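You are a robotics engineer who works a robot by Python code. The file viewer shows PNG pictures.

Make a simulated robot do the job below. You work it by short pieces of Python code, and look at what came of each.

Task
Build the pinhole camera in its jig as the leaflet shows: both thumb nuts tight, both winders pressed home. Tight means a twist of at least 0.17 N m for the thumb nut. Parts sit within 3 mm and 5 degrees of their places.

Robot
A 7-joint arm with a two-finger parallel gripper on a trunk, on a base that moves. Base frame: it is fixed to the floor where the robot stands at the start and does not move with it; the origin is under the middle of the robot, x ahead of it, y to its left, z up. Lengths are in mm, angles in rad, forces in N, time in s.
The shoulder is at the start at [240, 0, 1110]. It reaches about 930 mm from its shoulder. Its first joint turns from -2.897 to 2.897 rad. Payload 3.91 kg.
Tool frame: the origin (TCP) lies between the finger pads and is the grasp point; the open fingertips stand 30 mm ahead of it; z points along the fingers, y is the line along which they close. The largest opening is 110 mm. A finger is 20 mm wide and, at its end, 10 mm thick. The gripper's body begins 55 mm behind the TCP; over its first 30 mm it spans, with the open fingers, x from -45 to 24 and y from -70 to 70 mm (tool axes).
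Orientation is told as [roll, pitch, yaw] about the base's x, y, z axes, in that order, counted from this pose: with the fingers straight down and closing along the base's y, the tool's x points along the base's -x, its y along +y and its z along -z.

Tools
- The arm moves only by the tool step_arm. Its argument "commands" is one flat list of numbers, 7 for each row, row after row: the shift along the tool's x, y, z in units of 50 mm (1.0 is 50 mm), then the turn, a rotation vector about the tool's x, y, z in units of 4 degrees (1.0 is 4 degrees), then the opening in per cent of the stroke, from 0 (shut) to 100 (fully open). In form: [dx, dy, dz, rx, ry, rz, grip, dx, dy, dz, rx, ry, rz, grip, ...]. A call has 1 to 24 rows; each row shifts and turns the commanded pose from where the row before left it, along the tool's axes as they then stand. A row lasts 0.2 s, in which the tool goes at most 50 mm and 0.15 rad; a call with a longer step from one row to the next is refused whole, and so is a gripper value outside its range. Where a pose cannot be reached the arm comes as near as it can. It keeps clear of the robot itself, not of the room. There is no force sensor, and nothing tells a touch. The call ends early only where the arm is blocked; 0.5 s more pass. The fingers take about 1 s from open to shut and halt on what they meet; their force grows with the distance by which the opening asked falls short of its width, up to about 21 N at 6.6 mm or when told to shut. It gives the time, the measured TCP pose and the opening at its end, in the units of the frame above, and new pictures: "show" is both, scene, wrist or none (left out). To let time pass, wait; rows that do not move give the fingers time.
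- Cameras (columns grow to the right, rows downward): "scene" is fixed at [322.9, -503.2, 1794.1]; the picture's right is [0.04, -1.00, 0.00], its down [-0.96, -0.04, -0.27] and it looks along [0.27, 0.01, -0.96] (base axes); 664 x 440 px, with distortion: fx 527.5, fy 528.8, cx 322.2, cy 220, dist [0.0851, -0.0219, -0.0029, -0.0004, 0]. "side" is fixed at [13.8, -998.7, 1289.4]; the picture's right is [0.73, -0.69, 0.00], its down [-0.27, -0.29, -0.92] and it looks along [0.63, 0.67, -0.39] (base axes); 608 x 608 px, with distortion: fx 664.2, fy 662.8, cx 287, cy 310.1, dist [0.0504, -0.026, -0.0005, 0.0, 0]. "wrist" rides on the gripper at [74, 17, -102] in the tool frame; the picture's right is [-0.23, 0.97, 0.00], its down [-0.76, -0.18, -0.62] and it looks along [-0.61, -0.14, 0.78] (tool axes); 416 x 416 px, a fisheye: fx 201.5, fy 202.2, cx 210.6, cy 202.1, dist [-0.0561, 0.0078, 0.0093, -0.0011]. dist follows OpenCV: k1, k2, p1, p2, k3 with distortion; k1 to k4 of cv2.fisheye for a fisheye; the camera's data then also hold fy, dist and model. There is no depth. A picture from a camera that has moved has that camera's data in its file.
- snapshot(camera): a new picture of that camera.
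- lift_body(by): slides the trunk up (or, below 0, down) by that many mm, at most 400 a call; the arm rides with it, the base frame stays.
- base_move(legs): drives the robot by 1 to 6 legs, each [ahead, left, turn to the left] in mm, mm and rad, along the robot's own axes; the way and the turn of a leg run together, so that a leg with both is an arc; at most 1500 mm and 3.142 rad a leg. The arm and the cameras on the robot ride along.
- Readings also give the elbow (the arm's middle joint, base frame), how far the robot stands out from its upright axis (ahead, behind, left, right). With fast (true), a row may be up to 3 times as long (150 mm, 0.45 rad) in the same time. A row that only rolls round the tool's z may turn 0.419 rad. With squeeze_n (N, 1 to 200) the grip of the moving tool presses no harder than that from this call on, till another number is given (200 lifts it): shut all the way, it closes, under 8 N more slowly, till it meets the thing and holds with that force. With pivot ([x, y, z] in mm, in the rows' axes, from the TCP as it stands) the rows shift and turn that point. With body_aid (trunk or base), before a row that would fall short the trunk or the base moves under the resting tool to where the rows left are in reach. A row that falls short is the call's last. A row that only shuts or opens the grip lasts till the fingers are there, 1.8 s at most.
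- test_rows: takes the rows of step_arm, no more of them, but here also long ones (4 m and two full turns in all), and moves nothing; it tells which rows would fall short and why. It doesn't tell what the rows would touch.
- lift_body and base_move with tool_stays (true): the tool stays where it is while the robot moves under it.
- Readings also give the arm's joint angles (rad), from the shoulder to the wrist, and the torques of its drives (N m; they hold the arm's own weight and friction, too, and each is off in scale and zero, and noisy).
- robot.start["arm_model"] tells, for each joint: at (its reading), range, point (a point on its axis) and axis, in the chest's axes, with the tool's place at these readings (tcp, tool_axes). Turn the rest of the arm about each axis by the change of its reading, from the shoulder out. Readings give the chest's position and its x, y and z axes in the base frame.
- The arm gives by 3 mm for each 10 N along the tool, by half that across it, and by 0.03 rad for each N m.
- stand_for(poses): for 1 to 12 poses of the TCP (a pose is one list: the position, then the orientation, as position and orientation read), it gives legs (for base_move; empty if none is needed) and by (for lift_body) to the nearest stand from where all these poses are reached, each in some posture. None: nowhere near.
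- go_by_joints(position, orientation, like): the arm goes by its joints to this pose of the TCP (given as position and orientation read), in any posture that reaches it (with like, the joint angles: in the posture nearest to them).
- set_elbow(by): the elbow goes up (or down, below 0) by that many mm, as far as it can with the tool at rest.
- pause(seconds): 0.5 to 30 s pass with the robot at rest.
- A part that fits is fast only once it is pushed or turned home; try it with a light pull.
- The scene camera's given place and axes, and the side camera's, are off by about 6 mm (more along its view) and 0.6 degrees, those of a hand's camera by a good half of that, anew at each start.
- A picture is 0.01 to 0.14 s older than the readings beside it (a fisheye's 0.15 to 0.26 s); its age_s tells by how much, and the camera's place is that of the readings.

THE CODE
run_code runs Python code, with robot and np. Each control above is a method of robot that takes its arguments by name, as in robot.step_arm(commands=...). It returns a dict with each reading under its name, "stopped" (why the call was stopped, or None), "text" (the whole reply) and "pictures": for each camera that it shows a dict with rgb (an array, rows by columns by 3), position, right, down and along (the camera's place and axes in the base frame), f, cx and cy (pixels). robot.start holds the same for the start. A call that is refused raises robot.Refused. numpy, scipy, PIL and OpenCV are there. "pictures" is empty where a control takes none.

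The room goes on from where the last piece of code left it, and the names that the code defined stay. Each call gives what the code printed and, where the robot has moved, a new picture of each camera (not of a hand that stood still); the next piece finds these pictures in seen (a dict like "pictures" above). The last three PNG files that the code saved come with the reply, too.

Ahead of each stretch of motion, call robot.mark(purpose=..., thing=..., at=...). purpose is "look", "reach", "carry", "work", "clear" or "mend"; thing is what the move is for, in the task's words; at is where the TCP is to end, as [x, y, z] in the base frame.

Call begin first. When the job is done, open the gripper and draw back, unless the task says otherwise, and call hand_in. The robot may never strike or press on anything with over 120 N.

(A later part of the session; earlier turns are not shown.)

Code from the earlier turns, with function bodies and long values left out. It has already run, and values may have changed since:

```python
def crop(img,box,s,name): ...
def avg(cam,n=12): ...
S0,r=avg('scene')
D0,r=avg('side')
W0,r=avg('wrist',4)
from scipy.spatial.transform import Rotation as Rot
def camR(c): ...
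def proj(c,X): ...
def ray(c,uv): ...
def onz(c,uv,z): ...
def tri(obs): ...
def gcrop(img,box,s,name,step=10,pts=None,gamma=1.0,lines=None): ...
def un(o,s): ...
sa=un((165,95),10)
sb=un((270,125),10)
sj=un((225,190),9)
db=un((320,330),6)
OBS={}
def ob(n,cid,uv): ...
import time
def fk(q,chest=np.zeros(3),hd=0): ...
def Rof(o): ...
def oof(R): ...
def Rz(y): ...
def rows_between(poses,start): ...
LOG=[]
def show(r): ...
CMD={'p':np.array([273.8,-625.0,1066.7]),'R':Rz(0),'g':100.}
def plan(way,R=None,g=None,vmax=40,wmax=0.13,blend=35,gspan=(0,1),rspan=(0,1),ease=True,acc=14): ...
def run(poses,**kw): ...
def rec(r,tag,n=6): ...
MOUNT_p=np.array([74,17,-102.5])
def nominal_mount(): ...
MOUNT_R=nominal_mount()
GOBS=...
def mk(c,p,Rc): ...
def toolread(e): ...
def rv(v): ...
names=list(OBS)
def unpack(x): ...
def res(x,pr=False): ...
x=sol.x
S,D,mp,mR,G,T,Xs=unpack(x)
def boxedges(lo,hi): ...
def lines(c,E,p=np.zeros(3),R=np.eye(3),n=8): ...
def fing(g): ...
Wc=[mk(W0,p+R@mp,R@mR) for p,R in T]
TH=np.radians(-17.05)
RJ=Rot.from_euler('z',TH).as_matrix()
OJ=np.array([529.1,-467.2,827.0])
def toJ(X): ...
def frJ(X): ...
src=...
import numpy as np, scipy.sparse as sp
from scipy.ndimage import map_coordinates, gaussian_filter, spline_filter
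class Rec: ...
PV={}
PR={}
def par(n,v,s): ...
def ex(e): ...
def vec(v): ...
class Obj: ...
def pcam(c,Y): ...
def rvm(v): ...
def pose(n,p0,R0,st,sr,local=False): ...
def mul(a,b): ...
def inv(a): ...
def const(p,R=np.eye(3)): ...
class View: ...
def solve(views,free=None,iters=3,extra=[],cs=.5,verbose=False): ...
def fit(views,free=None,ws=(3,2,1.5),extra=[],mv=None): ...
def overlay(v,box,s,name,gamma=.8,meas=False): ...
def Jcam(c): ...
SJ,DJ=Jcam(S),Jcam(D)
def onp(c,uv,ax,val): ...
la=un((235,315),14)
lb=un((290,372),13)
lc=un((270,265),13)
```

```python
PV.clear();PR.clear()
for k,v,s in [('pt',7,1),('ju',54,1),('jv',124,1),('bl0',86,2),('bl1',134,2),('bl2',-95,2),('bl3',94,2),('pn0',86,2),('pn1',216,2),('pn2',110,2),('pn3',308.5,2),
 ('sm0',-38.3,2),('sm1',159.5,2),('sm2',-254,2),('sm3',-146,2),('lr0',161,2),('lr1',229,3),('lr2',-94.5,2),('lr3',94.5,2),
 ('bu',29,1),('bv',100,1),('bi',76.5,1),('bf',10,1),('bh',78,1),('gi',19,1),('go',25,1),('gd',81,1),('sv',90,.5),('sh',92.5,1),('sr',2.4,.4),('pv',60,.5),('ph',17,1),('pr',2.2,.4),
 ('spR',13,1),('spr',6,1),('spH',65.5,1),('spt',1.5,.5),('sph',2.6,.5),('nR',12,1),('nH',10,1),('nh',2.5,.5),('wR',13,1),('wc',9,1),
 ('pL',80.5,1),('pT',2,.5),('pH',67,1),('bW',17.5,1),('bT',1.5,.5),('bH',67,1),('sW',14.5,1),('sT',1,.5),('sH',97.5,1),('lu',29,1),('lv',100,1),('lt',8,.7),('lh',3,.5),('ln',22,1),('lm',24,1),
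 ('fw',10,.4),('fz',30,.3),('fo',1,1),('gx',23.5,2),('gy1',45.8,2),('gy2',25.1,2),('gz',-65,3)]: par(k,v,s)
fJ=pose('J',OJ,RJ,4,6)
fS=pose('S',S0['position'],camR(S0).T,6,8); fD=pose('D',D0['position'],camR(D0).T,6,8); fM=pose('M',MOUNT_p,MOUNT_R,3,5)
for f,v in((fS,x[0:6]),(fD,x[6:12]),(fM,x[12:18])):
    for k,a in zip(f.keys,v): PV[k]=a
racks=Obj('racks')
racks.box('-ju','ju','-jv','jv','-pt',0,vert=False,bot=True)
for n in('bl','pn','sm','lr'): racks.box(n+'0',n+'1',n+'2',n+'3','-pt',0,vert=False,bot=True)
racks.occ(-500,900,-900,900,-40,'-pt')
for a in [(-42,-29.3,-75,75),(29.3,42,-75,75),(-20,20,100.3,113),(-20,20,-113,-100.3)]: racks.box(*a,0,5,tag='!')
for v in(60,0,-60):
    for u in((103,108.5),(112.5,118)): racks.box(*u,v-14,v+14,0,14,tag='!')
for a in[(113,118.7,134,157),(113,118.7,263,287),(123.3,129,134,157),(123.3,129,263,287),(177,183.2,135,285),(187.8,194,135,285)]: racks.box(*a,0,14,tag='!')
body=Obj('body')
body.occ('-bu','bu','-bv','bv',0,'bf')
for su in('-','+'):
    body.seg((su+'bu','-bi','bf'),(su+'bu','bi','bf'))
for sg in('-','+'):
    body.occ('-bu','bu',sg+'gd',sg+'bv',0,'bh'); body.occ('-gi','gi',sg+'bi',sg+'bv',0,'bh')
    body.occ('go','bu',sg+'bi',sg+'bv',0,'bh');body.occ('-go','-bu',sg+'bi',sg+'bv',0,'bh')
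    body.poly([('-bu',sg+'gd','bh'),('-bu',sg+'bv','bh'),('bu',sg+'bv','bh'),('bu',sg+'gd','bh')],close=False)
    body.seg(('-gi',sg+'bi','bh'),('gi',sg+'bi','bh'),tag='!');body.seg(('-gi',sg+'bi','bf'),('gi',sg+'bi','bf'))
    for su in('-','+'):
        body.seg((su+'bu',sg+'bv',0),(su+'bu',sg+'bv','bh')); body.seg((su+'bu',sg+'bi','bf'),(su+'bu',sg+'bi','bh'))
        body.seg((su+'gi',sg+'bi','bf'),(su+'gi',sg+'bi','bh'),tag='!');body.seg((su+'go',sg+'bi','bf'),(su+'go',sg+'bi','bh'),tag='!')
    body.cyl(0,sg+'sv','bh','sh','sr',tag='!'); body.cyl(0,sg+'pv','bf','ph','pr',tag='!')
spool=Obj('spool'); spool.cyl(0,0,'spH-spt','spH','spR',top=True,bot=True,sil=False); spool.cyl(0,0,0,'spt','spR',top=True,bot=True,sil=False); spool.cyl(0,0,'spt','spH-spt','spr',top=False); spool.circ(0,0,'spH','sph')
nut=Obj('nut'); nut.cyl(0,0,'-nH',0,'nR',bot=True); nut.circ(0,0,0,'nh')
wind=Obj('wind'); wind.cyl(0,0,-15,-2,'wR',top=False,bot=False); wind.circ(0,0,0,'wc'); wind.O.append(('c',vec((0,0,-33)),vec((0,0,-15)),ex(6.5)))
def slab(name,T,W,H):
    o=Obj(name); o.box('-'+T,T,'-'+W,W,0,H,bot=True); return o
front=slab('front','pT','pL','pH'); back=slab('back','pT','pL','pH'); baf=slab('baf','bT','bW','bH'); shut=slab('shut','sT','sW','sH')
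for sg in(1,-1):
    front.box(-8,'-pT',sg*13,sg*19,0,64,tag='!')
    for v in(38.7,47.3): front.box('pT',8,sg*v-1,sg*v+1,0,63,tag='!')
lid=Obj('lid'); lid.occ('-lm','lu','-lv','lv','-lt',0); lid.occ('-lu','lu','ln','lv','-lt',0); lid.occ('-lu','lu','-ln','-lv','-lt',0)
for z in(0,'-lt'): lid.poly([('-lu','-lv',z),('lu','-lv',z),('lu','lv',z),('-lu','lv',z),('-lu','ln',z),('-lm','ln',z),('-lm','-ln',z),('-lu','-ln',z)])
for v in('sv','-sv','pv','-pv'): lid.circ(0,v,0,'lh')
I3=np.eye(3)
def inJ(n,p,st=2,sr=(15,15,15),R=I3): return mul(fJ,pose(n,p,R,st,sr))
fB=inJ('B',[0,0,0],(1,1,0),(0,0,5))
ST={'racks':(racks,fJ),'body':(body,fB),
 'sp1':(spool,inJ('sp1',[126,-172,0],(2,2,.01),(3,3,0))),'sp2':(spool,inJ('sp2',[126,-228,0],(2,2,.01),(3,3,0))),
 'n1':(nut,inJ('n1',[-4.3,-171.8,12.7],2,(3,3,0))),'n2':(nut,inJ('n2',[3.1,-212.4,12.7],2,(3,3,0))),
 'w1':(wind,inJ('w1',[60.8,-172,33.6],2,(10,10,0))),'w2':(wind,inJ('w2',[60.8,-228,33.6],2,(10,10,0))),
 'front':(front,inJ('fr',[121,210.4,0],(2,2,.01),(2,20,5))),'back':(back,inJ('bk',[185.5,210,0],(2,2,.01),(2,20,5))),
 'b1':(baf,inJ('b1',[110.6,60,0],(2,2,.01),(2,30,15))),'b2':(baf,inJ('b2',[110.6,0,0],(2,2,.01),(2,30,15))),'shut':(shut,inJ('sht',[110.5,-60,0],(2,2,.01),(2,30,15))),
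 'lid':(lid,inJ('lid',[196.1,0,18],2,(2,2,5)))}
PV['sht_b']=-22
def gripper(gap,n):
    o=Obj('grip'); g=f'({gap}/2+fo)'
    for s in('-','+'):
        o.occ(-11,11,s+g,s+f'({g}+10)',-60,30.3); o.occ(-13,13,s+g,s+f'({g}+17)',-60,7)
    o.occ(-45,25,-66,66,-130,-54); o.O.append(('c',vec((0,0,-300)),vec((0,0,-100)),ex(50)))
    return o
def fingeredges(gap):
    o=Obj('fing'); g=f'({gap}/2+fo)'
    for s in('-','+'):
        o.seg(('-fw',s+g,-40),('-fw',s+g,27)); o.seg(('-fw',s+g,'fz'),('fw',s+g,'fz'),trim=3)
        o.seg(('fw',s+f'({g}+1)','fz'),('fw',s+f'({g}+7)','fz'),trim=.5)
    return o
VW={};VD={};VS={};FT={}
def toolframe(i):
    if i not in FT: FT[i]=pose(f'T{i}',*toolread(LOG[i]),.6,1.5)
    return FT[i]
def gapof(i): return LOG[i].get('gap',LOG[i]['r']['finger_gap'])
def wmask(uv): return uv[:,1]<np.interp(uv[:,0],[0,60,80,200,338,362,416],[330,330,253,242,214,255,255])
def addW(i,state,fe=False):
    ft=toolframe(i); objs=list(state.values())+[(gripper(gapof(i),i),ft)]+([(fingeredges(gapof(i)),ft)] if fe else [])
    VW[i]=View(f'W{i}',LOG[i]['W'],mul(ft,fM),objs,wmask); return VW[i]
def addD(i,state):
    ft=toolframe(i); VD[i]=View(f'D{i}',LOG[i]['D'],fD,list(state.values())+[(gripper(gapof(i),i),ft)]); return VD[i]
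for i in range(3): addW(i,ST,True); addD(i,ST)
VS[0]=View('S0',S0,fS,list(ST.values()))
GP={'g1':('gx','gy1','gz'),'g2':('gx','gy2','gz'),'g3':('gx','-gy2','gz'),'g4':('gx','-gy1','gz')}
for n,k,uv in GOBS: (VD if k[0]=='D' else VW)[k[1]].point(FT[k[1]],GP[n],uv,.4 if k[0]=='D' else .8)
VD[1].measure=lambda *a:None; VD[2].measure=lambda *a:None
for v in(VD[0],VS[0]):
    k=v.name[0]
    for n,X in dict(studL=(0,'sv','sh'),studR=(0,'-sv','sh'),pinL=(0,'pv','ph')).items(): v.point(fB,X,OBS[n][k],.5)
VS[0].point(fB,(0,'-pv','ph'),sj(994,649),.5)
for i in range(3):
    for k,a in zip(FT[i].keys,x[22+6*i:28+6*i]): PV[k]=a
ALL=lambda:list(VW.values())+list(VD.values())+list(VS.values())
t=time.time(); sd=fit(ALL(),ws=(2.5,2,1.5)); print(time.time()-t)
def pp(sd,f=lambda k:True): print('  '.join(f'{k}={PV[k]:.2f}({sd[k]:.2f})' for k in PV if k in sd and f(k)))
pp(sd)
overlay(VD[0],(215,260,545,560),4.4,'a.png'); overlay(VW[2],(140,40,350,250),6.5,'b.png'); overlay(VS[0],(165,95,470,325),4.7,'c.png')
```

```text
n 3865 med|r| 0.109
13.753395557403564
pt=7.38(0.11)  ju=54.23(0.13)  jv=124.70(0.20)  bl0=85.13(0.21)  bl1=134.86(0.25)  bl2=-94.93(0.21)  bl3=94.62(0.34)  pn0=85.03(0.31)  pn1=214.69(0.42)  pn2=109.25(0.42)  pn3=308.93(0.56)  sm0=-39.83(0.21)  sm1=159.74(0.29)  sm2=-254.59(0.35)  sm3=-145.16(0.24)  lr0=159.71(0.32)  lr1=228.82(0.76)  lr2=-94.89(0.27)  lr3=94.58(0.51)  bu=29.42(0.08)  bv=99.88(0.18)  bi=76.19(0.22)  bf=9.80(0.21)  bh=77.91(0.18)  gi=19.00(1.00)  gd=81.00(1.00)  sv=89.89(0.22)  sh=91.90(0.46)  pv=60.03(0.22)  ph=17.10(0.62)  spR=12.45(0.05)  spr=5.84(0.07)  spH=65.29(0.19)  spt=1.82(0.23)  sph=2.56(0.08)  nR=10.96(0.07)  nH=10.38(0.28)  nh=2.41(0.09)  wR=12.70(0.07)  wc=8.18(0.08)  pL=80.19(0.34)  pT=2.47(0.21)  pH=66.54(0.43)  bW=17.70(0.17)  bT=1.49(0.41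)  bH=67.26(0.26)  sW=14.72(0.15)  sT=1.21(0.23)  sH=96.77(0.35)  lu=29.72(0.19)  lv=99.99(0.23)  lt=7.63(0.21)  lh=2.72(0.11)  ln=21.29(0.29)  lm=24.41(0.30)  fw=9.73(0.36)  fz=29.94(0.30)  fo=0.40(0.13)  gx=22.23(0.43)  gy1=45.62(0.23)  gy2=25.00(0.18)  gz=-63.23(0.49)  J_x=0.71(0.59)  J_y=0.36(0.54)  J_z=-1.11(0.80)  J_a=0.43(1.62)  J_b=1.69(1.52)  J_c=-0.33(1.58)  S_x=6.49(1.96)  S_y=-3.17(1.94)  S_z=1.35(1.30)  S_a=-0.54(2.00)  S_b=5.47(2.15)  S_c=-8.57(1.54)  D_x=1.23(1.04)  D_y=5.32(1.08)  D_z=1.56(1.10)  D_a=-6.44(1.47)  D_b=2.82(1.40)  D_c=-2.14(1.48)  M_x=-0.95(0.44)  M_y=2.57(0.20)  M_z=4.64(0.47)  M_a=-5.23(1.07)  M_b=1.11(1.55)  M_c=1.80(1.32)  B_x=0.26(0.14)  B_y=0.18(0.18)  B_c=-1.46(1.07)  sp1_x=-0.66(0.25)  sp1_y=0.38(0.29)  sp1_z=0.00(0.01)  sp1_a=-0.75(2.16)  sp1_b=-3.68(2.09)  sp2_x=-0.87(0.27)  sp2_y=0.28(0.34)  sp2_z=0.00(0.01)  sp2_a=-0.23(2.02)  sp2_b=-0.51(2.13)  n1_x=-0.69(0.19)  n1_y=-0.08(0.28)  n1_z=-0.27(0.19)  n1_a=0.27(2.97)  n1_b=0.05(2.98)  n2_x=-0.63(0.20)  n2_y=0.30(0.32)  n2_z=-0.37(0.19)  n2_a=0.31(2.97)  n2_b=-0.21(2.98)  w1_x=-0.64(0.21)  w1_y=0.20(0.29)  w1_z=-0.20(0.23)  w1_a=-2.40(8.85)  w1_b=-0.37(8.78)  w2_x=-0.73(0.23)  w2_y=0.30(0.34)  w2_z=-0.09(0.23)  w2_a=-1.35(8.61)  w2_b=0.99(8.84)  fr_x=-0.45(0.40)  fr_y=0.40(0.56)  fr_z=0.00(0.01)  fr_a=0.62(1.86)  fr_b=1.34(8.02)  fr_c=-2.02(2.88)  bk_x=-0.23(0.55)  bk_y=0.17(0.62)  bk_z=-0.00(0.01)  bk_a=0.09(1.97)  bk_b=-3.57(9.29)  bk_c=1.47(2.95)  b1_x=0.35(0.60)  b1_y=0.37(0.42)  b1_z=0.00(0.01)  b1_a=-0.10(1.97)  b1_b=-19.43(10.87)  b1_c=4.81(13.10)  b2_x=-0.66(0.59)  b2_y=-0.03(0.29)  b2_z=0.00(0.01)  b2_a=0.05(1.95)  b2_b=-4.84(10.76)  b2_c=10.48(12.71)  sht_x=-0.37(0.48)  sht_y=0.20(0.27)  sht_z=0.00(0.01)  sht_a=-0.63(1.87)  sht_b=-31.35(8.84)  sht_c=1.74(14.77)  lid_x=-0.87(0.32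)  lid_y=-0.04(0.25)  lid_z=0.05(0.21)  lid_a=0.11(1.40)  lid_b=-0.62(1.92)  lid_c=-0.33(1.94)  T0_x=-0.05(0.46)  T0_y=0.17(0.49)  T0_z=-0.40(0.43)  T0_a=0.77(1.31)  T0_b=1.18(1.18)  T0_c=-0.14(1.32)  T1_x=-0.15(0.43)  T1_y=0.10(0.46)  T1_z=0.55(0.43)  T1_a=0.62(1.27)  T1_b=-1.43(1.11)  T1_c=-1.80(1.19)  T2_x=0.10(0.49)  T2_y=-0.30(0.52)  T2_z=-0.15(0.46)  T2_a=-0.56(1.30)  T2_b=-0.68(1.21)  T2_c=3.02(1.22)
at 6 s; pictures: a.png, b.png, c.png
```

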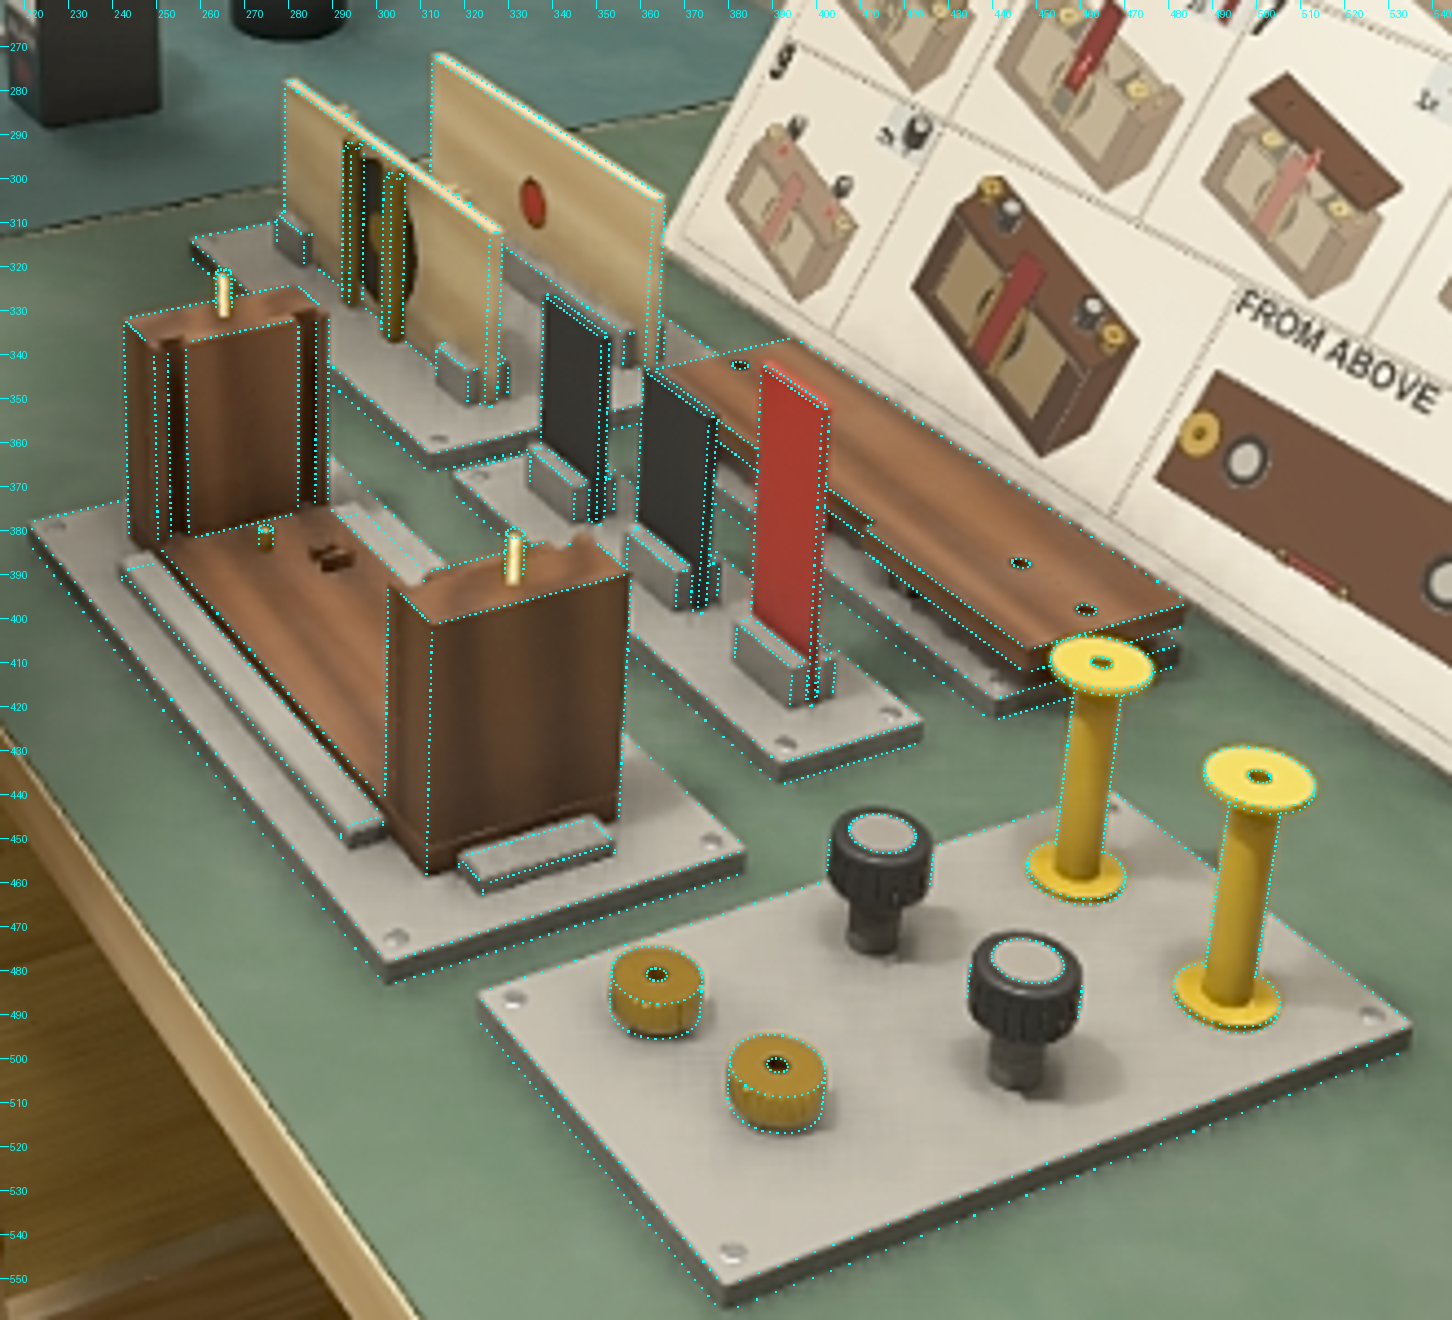

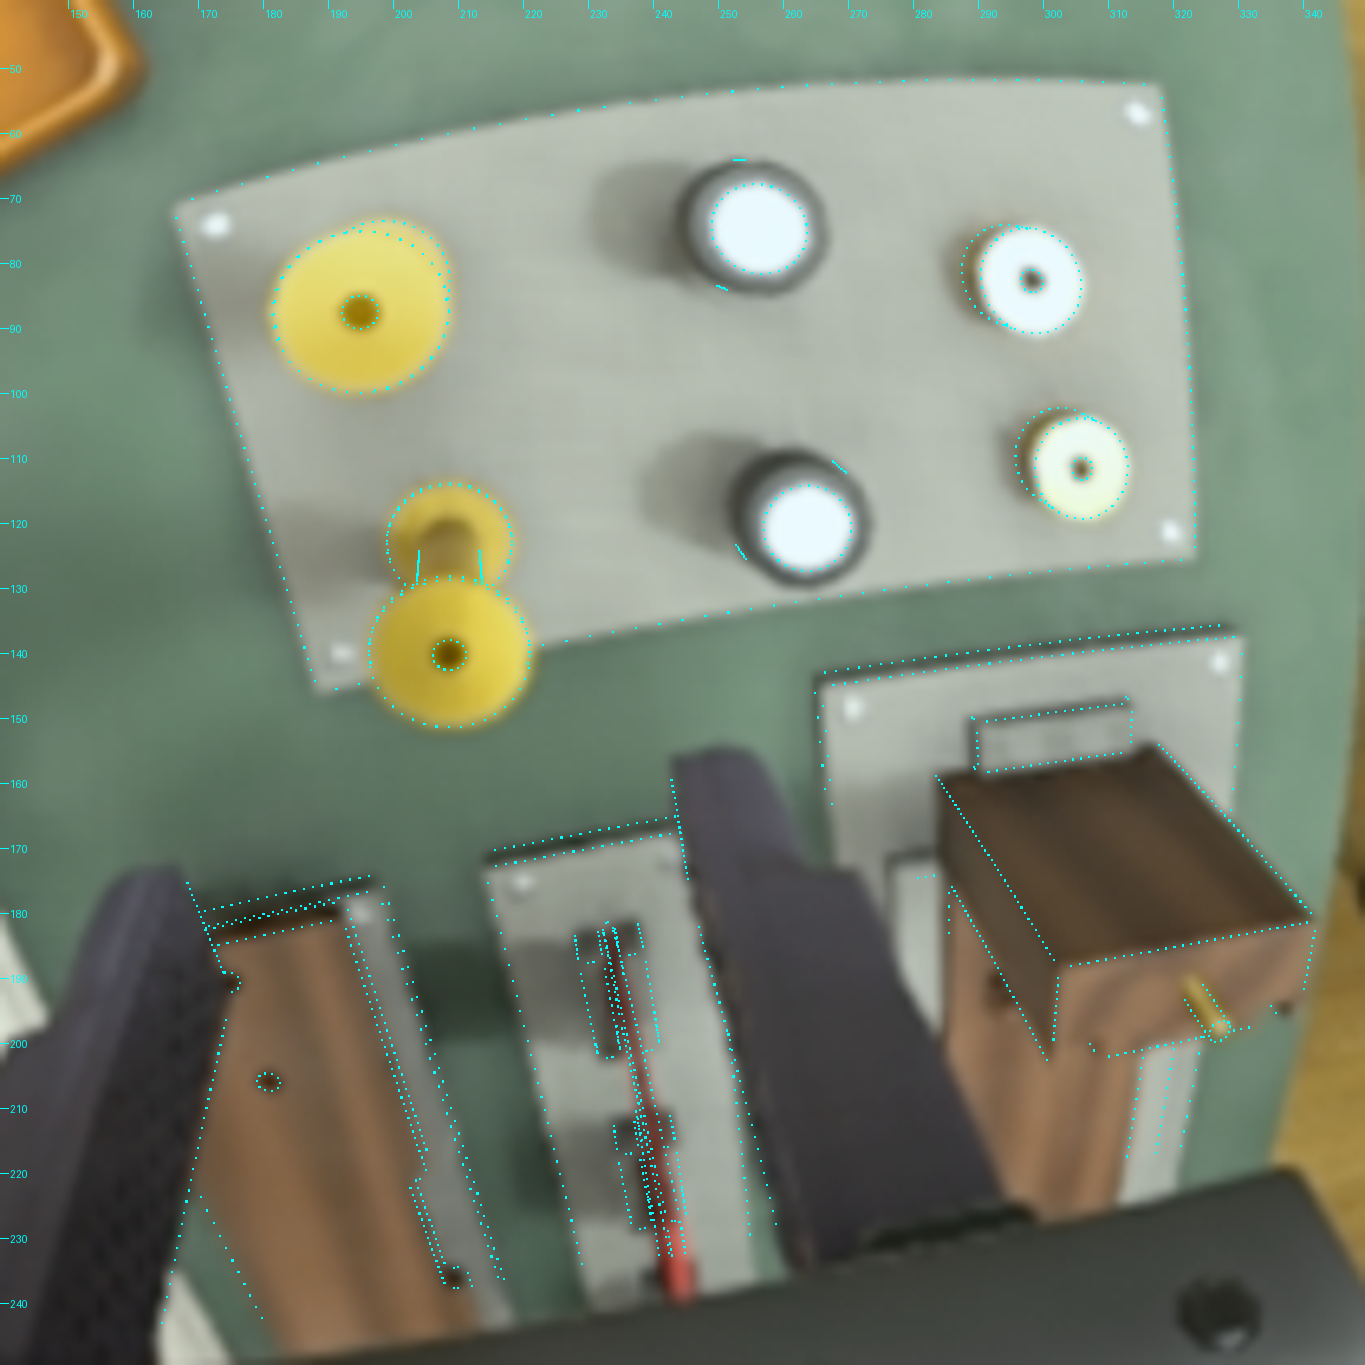

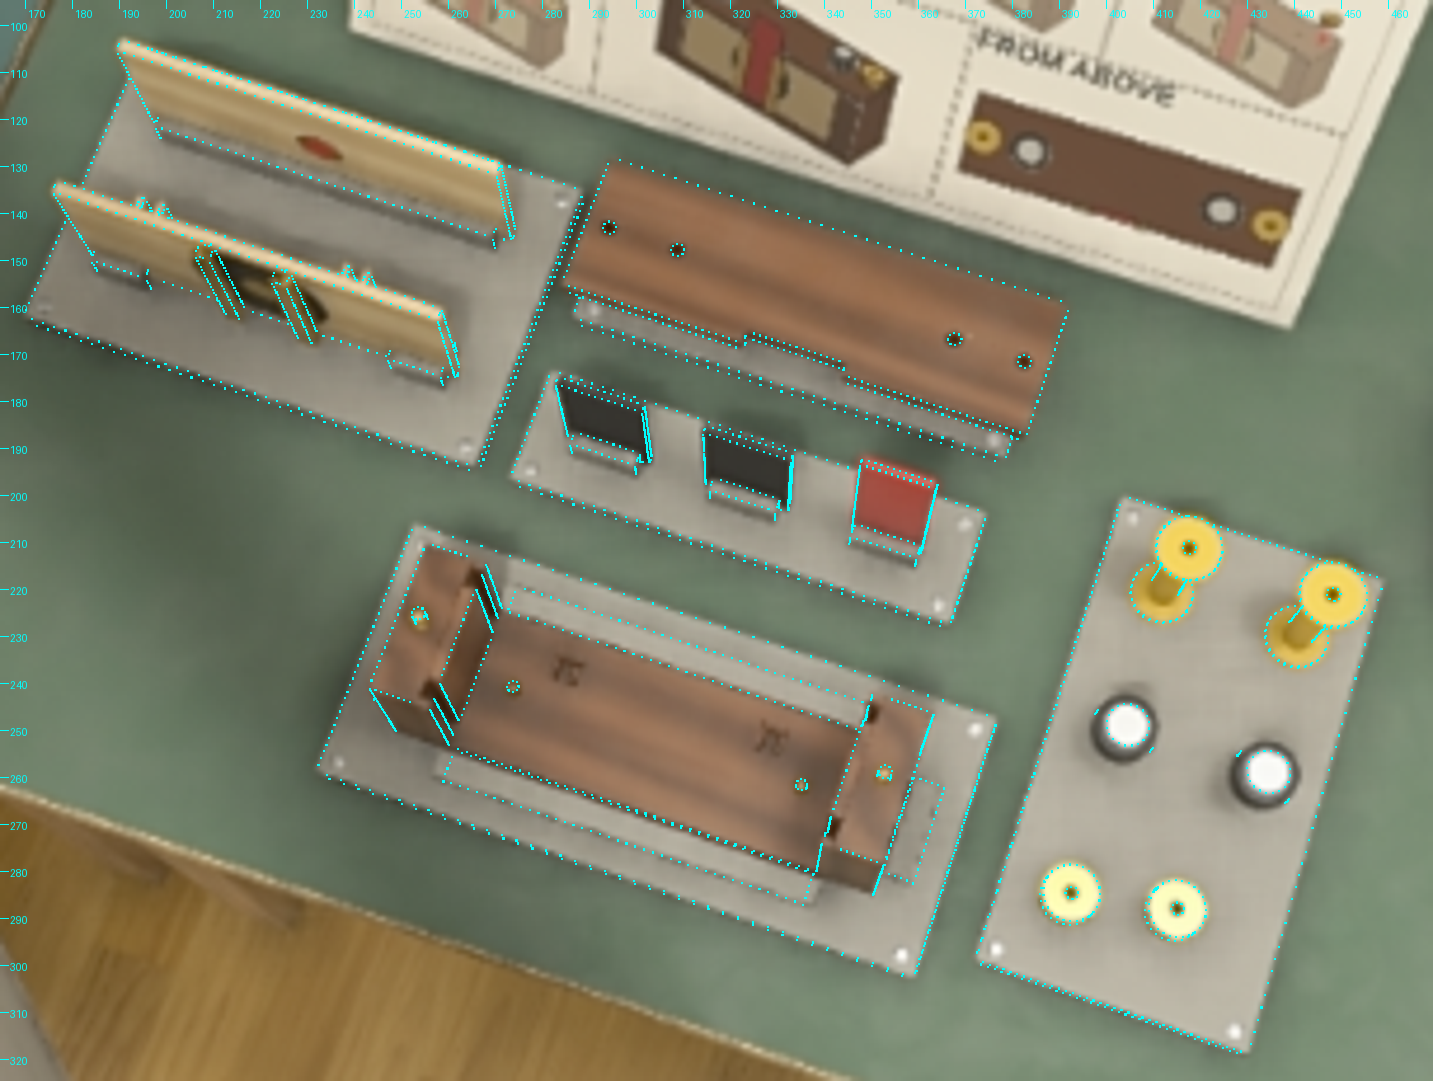

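```python
for e_ in racks.E:
    z=e_['f'](PV,np.array([.5]),np.zeros(3))[0,2]
    if z<-3: e_['tag']='!'
par('pt',6,0)
_meas=View.measure
def _m(s,w=2.0): return _meas(s,w,7,3.2 if s.pic['model']=='fisheye' else 2.2)
View.measure=_m
sd=fit(ALL(),ws=(1.5,1.5)); pp(sd)
def relJ(f): return mul(inv(fJ),f)(PV)
def toolJ(i):
    p,R=relJ(FT[i]); return p,oof(R)
def err(i):
    p,R=FT[i](PV); c=LOG[i]['cmd']; return p-c['p'],Rot.from_matrix(R@c['R'].T).as_rotvec()
print(toolJ(2),err(2),toolread(LOG[2])[0],relJ(ST['sp1'][1])[0])
```

```text
n 3489 med|r| 0.104
n 3500 med|r| 0.104
ju=54.20(0.12)  jv=124.76(0.20)  bl0=85.10(0.24)  bl1=134.79(0.25)  bl2=-95.00(0.26)  bl3=94.63(0.35)  pn0=85.08(0.35)  pn1=214.90(0.42)  pn2=109.23(0.46)  pn3=308.95(0.56)  sm0=-39.85(0.21)  sm1=159.65(0.29)  sm2=-254.71(0.36)  sm3=-145.20(0.25)  lr0=159.66(0.35)  lr1=229.25(0.78)  lr2=-95.06(0.39)  lr3=94.58(0.51)  bu=29.43(0.08)  bv=99.94(0.17)  bi=76.22(0.22)  bf=9.75(0.20)  bh=77.85(0.19)  gi=19.00(1.00)  gd=81.00(1.00)  sv=89.97(0.22)  sh=91.87(0.47)  pv=60.11(0.22)  ph=17.03(0.62)  spR=12.38(0.06)  spr=5.83(0.07)  spH=65.29(0.19)  spt=1.95(0.24)  sph=2.55(0.08)  nR=10.98(0.08)  nH=11.10(0.25)  nh=2.37(0.09)  wR=12.71(0.07)  wc=8.19(0.08)  pL=80.13(0.28)  pT=2.56(0.09)  pH=67.27(0.33)  bW=17.69(0.17)  bT=1.52(0.41)  bH=67.20(0.26)  sW=14.72(0.15)  sT=1.14(0.46)  sH=96.74(0.34)  lu=29.66(0.20)  lv=99.90(0.25)  lt=7.66(0.22)  lh=2.74(0.11)  ln=21.47(0.34)  lm=24.31(0.31)  fw=9.79(0.36)  fz=29.94(0.30)  fo=0.40(0.13)  gx=22.45(0.43)  gy1=45.58(0.24)  gy2=24.99(0.19)  gz=-63.33(0.49)  J_x=0.66(0.59)  J_y=0.62(0.55)  J_z=-0.62(0.82)  J_a=2.00(1.70)  J_b=0.42(1.57)  J_c=-0.58(1.61)  S_x=7.14(1.93)  S_y=-4.60(2.00)  S_z=2.55(1.28)  S_a=1.29(2.09)  S_b=6.39(2.11)  S_c=-8.93(1.55)  D_x=0.62(1.06)  D_y=4.72(1.10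)  D_z=0.74(1.15)  D_a=-4.59(1.59)  D_b=2.00(1.43)  D_c=-2.32(1.50)  M_x=-0.94(0.44)  M_y=2.53(0.21)  M_z=4.69(0.48)  M_a=-5.42(1.09)  M_b=0.40(1.65)  M_c=1.56(1.34)  B_x=0.36(0.14)  B_y=0.26(0.18)  B_c=-1.61(1.10)  sp1_x=-0.66(0.25)  sp1_y=0.24(0.29)  sp1_z=0.00(0.01)  sp1_a=-1.32(2.13)  sp1_b=-3.42(2.18)  sp2_x=-0.81(0.28)  sp2_y=0.21(0.35)  sp2_z=0.00(0.01)  sp2_a=-0.24(2.15)  sp2_b=-0.73(2.36)  n1_x=-0.72(0.19)  n1_y=-0.12(0.29)  n1_z=-0.21(0.20)  n1_a=0.21(2.97)  n1_b=0.01(2.98)  n2_x=-0.75(0.21)  n2_y=0.14(0.32)  n2_z=-0.32(0.20)  n2_a=0.17(2.97)  n2_b=-0.24(2.98)  w1_x=-0.62(0.21)  w1_y=0.12(0.29)  w1_z=-0.20(0.23)  w1_a=-1.99(8.92)  w1_b=0.06(8.79)  w2_x=-0.72(0.23)  w2_y=0.21(0.34)  w2_z=-0.06(0.23)  w2_a=-1.15(8.62)  w2_b=1.18(8.84)  fr_x=-0.49(0.37)  fr_y=0.02(0.49)  fr_z=0.00(0.01)  fr_a=0.24(1.79)  fr_b=-2.84(5.37)  fr_c=-1.72(2.14)  bk_x=-0.32(0.54)  bk_y=-0.02(0.52)  bk_z=-0.00(0.01)  bk_a=0.18(1.95)  bk_b=-1.85(7.44)  bk_c=1.38(2.27)  b1_x=0.38(0.60)  b1_y=0.41(0.41)  b1_z=0.00(0.01)  b1_a=-0.10(1.97)  b1_b=-18.37(10.86)  b1_c=4.40(13.08)  b2_x=-0.63(0.59)  b2_y=-0.00(0.29)  b2_z=0.00(0.01)  b2_a=0.05(1.95)  b2_b=-3.87(10.74)  b2_c=9.64(12.72)  sht_x=-0.45(0.75)  sht_y=0.17(0.27)  sht_z=0.00(0.01)  sht_a=-0.61(1.87)  sht_b=-30.46(9.07)  sht_c=1.81(14.77)  lid_x=-0.88(0.33)  lid_y=-0.03(0.26)  lid_z=-0.02(0.22)  lid_a=0.12(1.40)  lid_b=-0.25(1.93)  lid_c=-0.79(1.96)  T0_x=0.00(0.46)  T0_y=0.16(0.49)  T0_z=-0.24(0.44)  T0_a=0.65(1.35)  T0_b=0.54(1.29)  T0_c=0.30(1.36)  T1_x=-0.09(0.43)  T1_y=0.09(0.46)  T1_z=0.36(0.44)  T1_a=0.54(1.30)  T1_b=-1.47(1.19)  T1_c=-1.58(1.22)  T2_x=-0.01(0.49)  T2_y=-0.27(0.52)  T2_z=-0.14(0.47)  T2_a=-0.92(1.31)  T2_b=0.02(1.25)  T2_c=2.42(1.26)
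(array([ 127.137, -168.992,  157.717]), array([ 0.001, -0.002,  1.579])) (array([-0.292, -1.78 , -1.331]), array([ 0.004,  0.001, -0.002])) [ 601.716 -665.509  983.81 ] [ 125.338 -171.757    0.   ]
at 6 s; pictures: none, as the robot has not moved
```

```python
ERR={'p':err(2)[0],'r':err(2)[1]}
def W_(pJ):
    p,R=fJ(PV); return p+R@np.array(pJ,float)-ERR['p']
def R_(yaw,tilt=(0,0)):
    p,R=fJ(PV); return Rot.from_rotvec(-ERR['r']).as_matrix()@R@Rot.from_rotvec([tilt[0],tilt[1],0]).as_matrix()@Rz(yaw)
def quant(pl):
    g0=CMD['g'];gN=pl[-1][2];out=[];cur=g0
    for p,R,g in pl:
        if abs(g-cur)>=4 and (abs(gN-g)>=4 or g==gN): cur=g
        elif g==gN: cur=g
        out.append((p,R,cur))
    return out
def go(wayJ,yaw=None,g=None,tilt=(0,0),hold=0,kw={},**k):
    pl=quant(plan([W_(w) for w in wayJ],R=None if yaw is None else R_(yaw,tilt),g=g,**k))
    pl+=[pl[-1]]*hold
    return run(pl,**kw)
def grip(g,**kw): return run([(CMD['p'],CMD['R'],g)],**kw)
def mark(pu,th,pJ): robot.mark(purpose=pu,thing=th,at=[round(float(a),1) for a in W_(pJ)])
def locate(r,tag,state,free=[],side=True,ws=(4,2.5,1.5)):
    e=rec(r,tag); i=len(LOG)-1
    st=state(i) if callable(state) else state
    vs=[addW(i,st)]+([addD(i,st)] if side else [])
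    sd=fit(vs,free=set(FT[i].keys)|set(k for k in PV if any(k.startswith(f+'_') or k==f for f in free)),ws=ws)
    p,o=toolJ(i); ep,er=err(i)
    print(i,'toolJ',p,'rot(mrad)',(o*1e3).round(1),'err',ep,(er*1e3).round(1),'vis-read',[round(PV[k],2) for k in FT[i].keys])
    if free: pp(sd,lambda k:k not in FT[i].keys)
    return i
H=np.pi/2
mark('reach','spool',[125.3,-171.8,80])
r=go([[125.3,-171.8,80]],H,g=36,gspan=(0,.3),vmax=30,acc=10)
i=locate(r,'sp1_at',ST)
overlay(VW[i],(130,40,370,250),6,'a.png'); overlay(VD[i],(400,330,540,500),7,'b.png')
```

```text
{'stopped': None, 'clock': 7.1, 'position': [600.4, -668.5, 906.0], 'orientation': [0.0, 0.003, 1.279], 'finger_gap': 39.8}
 q [0.175, 1.686, 1.684, 1.55, 1.452, 1.457, 0.15]  tq [1.41, 19.53, -9.97, -1.55, 0.13, 0.0, 0.03]  elbow [616.4, -306.6, 1145.5]  chest [170.4, -210.2, 1109.5]
 cmd [ 599.387 -665.989  907.28 ] [-0.001  0.002  1.275]  read-cmd [ 1.013 -2.511 -1.28 ]
n 1883 med|r| 0.118
3 toolJ [ 126.39  -171.859   83.817] rot(mrad) [  -0.2    4.  1573.2] err [ 0.734 -2.164  2.485] [0.3 1.8 0.5] vis-read [np.float64(0.61), np.float64(0.12), np.float64(3.65), np.float64(1.67), np.float64(0.12), np.float64(-4.4)]
at 7 s; pictures: scene, wrist, side, a.png, b.png
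```

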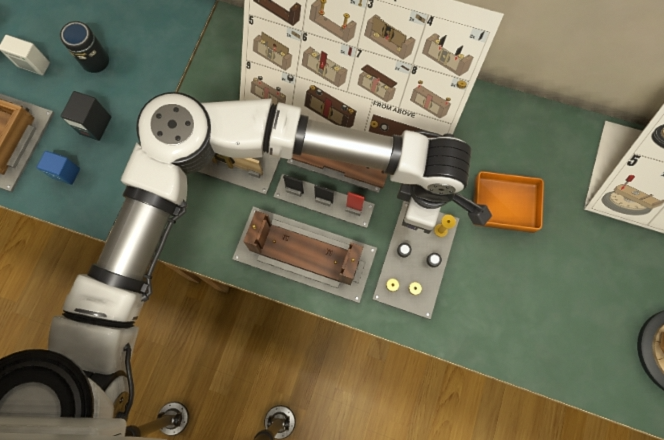

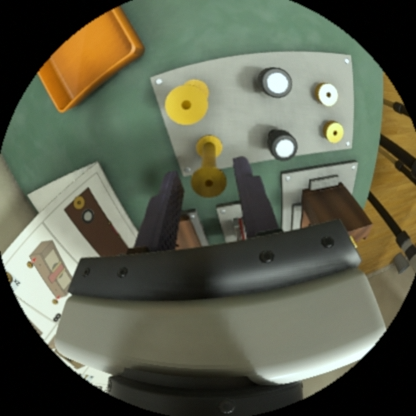

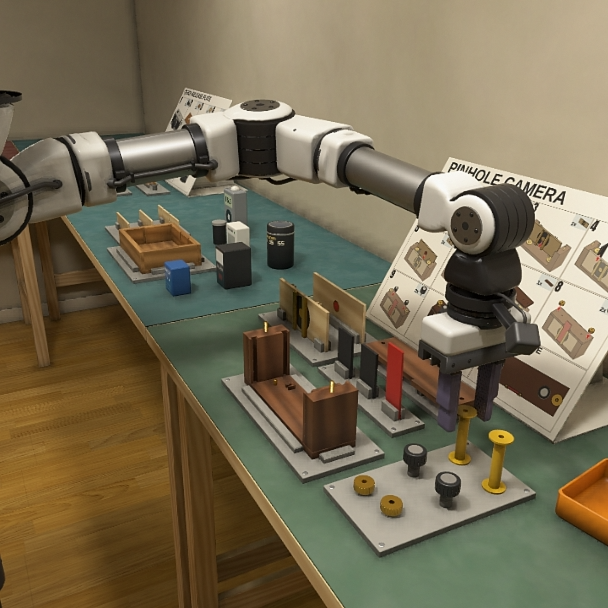

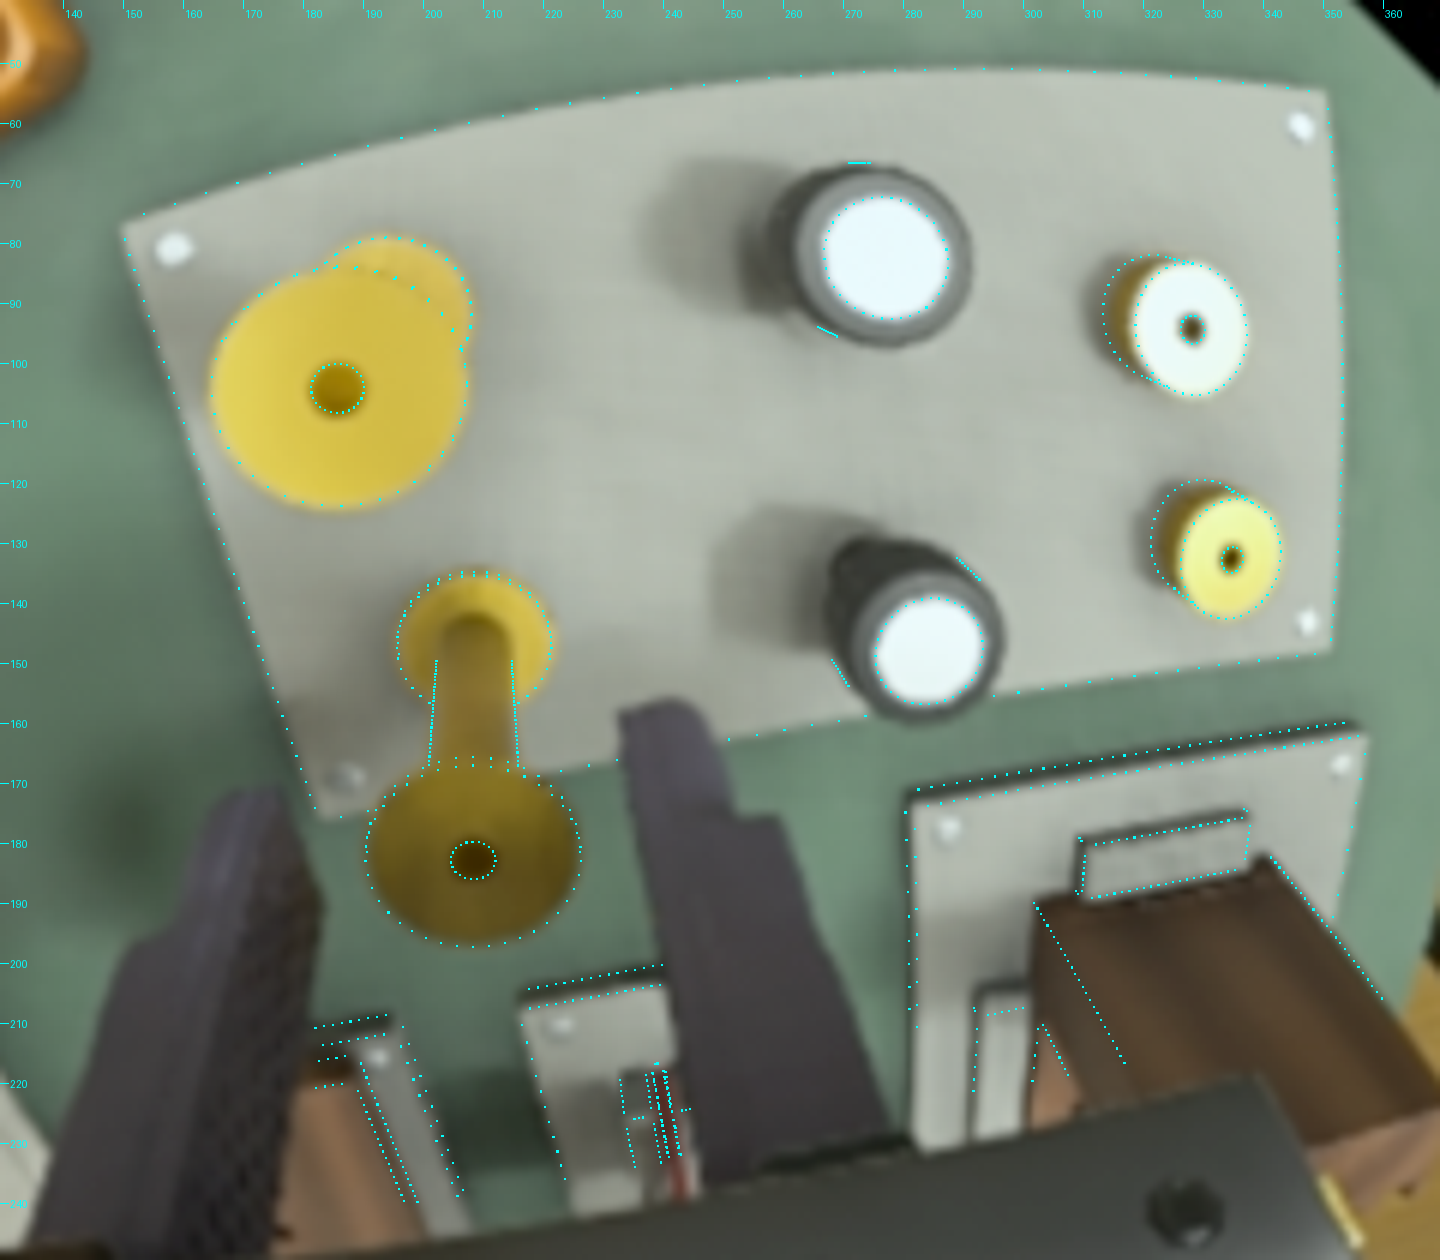

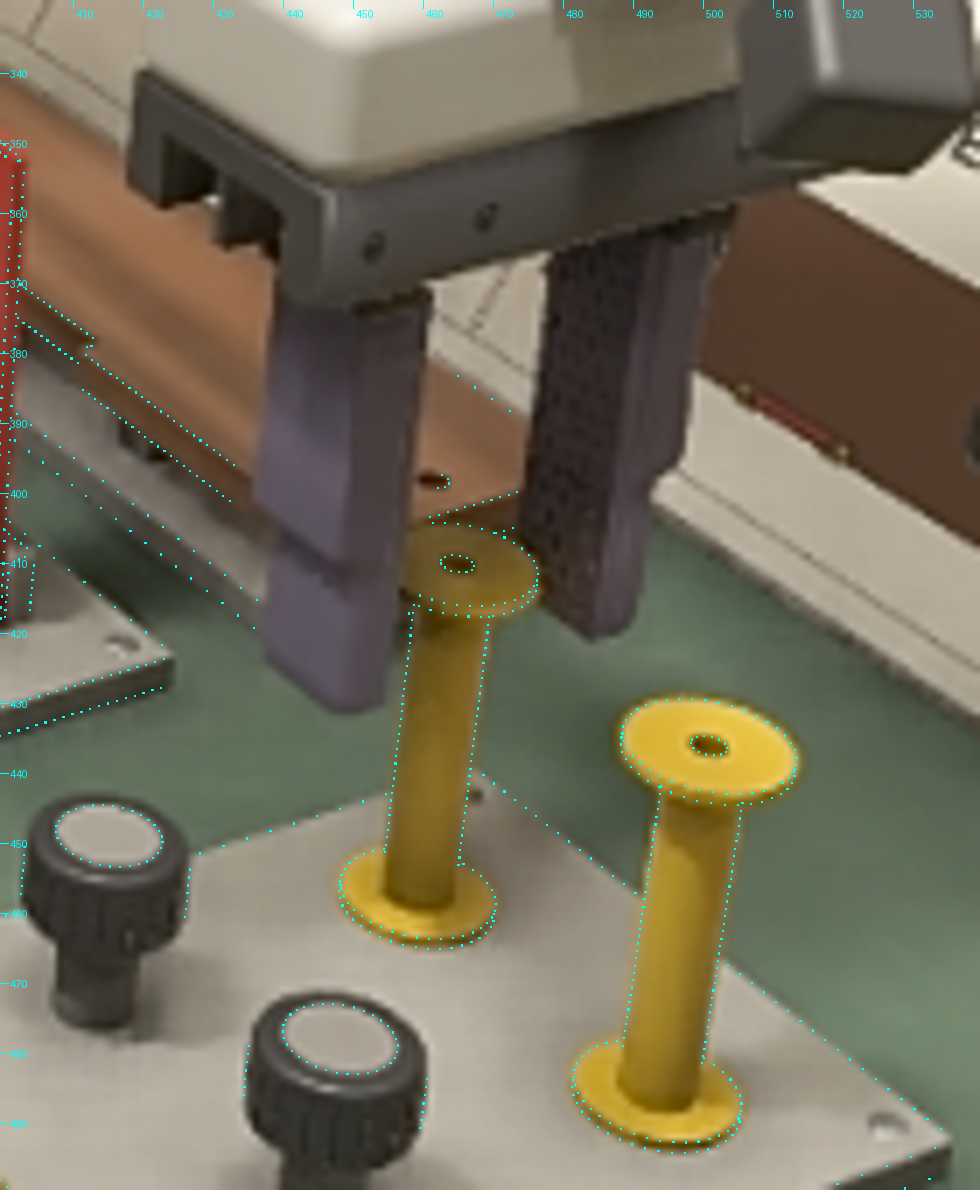

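```python
d3=un((400,330),7)
def pj(v,fr,X):
    p,R=mul(inv(v.cam),fr)(PV); return pcam(v.pic,np.atleast_2d(vec(X)(PV))@R.T+p)[0]
print(pj(VD[3],FT[3],GP['g1'])-d3(373,246),pj(VD[3],FT[3],GP['g2'])-d3(487,215),LOG[3]['W']['age_s'],LOG[3]['W']['position'])
r=robot.pause(seconds=0.5); show(r)
i=locate(r,'sp1_at2',ST); print(LOG[i]['W']['position'])
print(np.abs(LOG[3]['W']['rgb'].astype(float)-LOG[4]['W']['rgb']).mean(),np.abs(LOG[3]['D']['rgb'].astype(float)-LOG[4]['D']['rgb']).mean())
```

```text
[ 1.118 -2.826] [ 0.803 -2.533] 0.24 [ 562.1 -733.9 1008.9]
{'stopped': None, 'clock': 7.6, 'position': [600.5, -668.7, 906.0], 'orientation': [-0.001, 0.003, 1.278], 'finger_gap': 39.8}
 q [0.175, 1.686, 1.684, 1.55, 1.454, 1.457, 0.15]  tq [1.2, 20.56, -10.15, -1.47, -0.01, 0.08, -0.04]  elbow [616.4, -306.6, 1145.5]  chest [170.3, -210.2, 1109.5]
n 1901 med|r| 0.117
4 toolJ [ 126.207 -171.747   80.63 ] rot(mrad) [  -2.1    4.4 1572.7] err [ 0.59  -1.996 -0.701] [-0.6  0.2  0. ] vis-read [np.float64(0.35), np.float64(0.55), np.float64(0.4), np.float64(1.43), np.float64(-1.54), np.float64(-4.76)]
[ 562.2 -734.1 1009. ]
3.5151627218934913 0.5044698248499538
at 8 s; pictures: scene, wrist, side
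```

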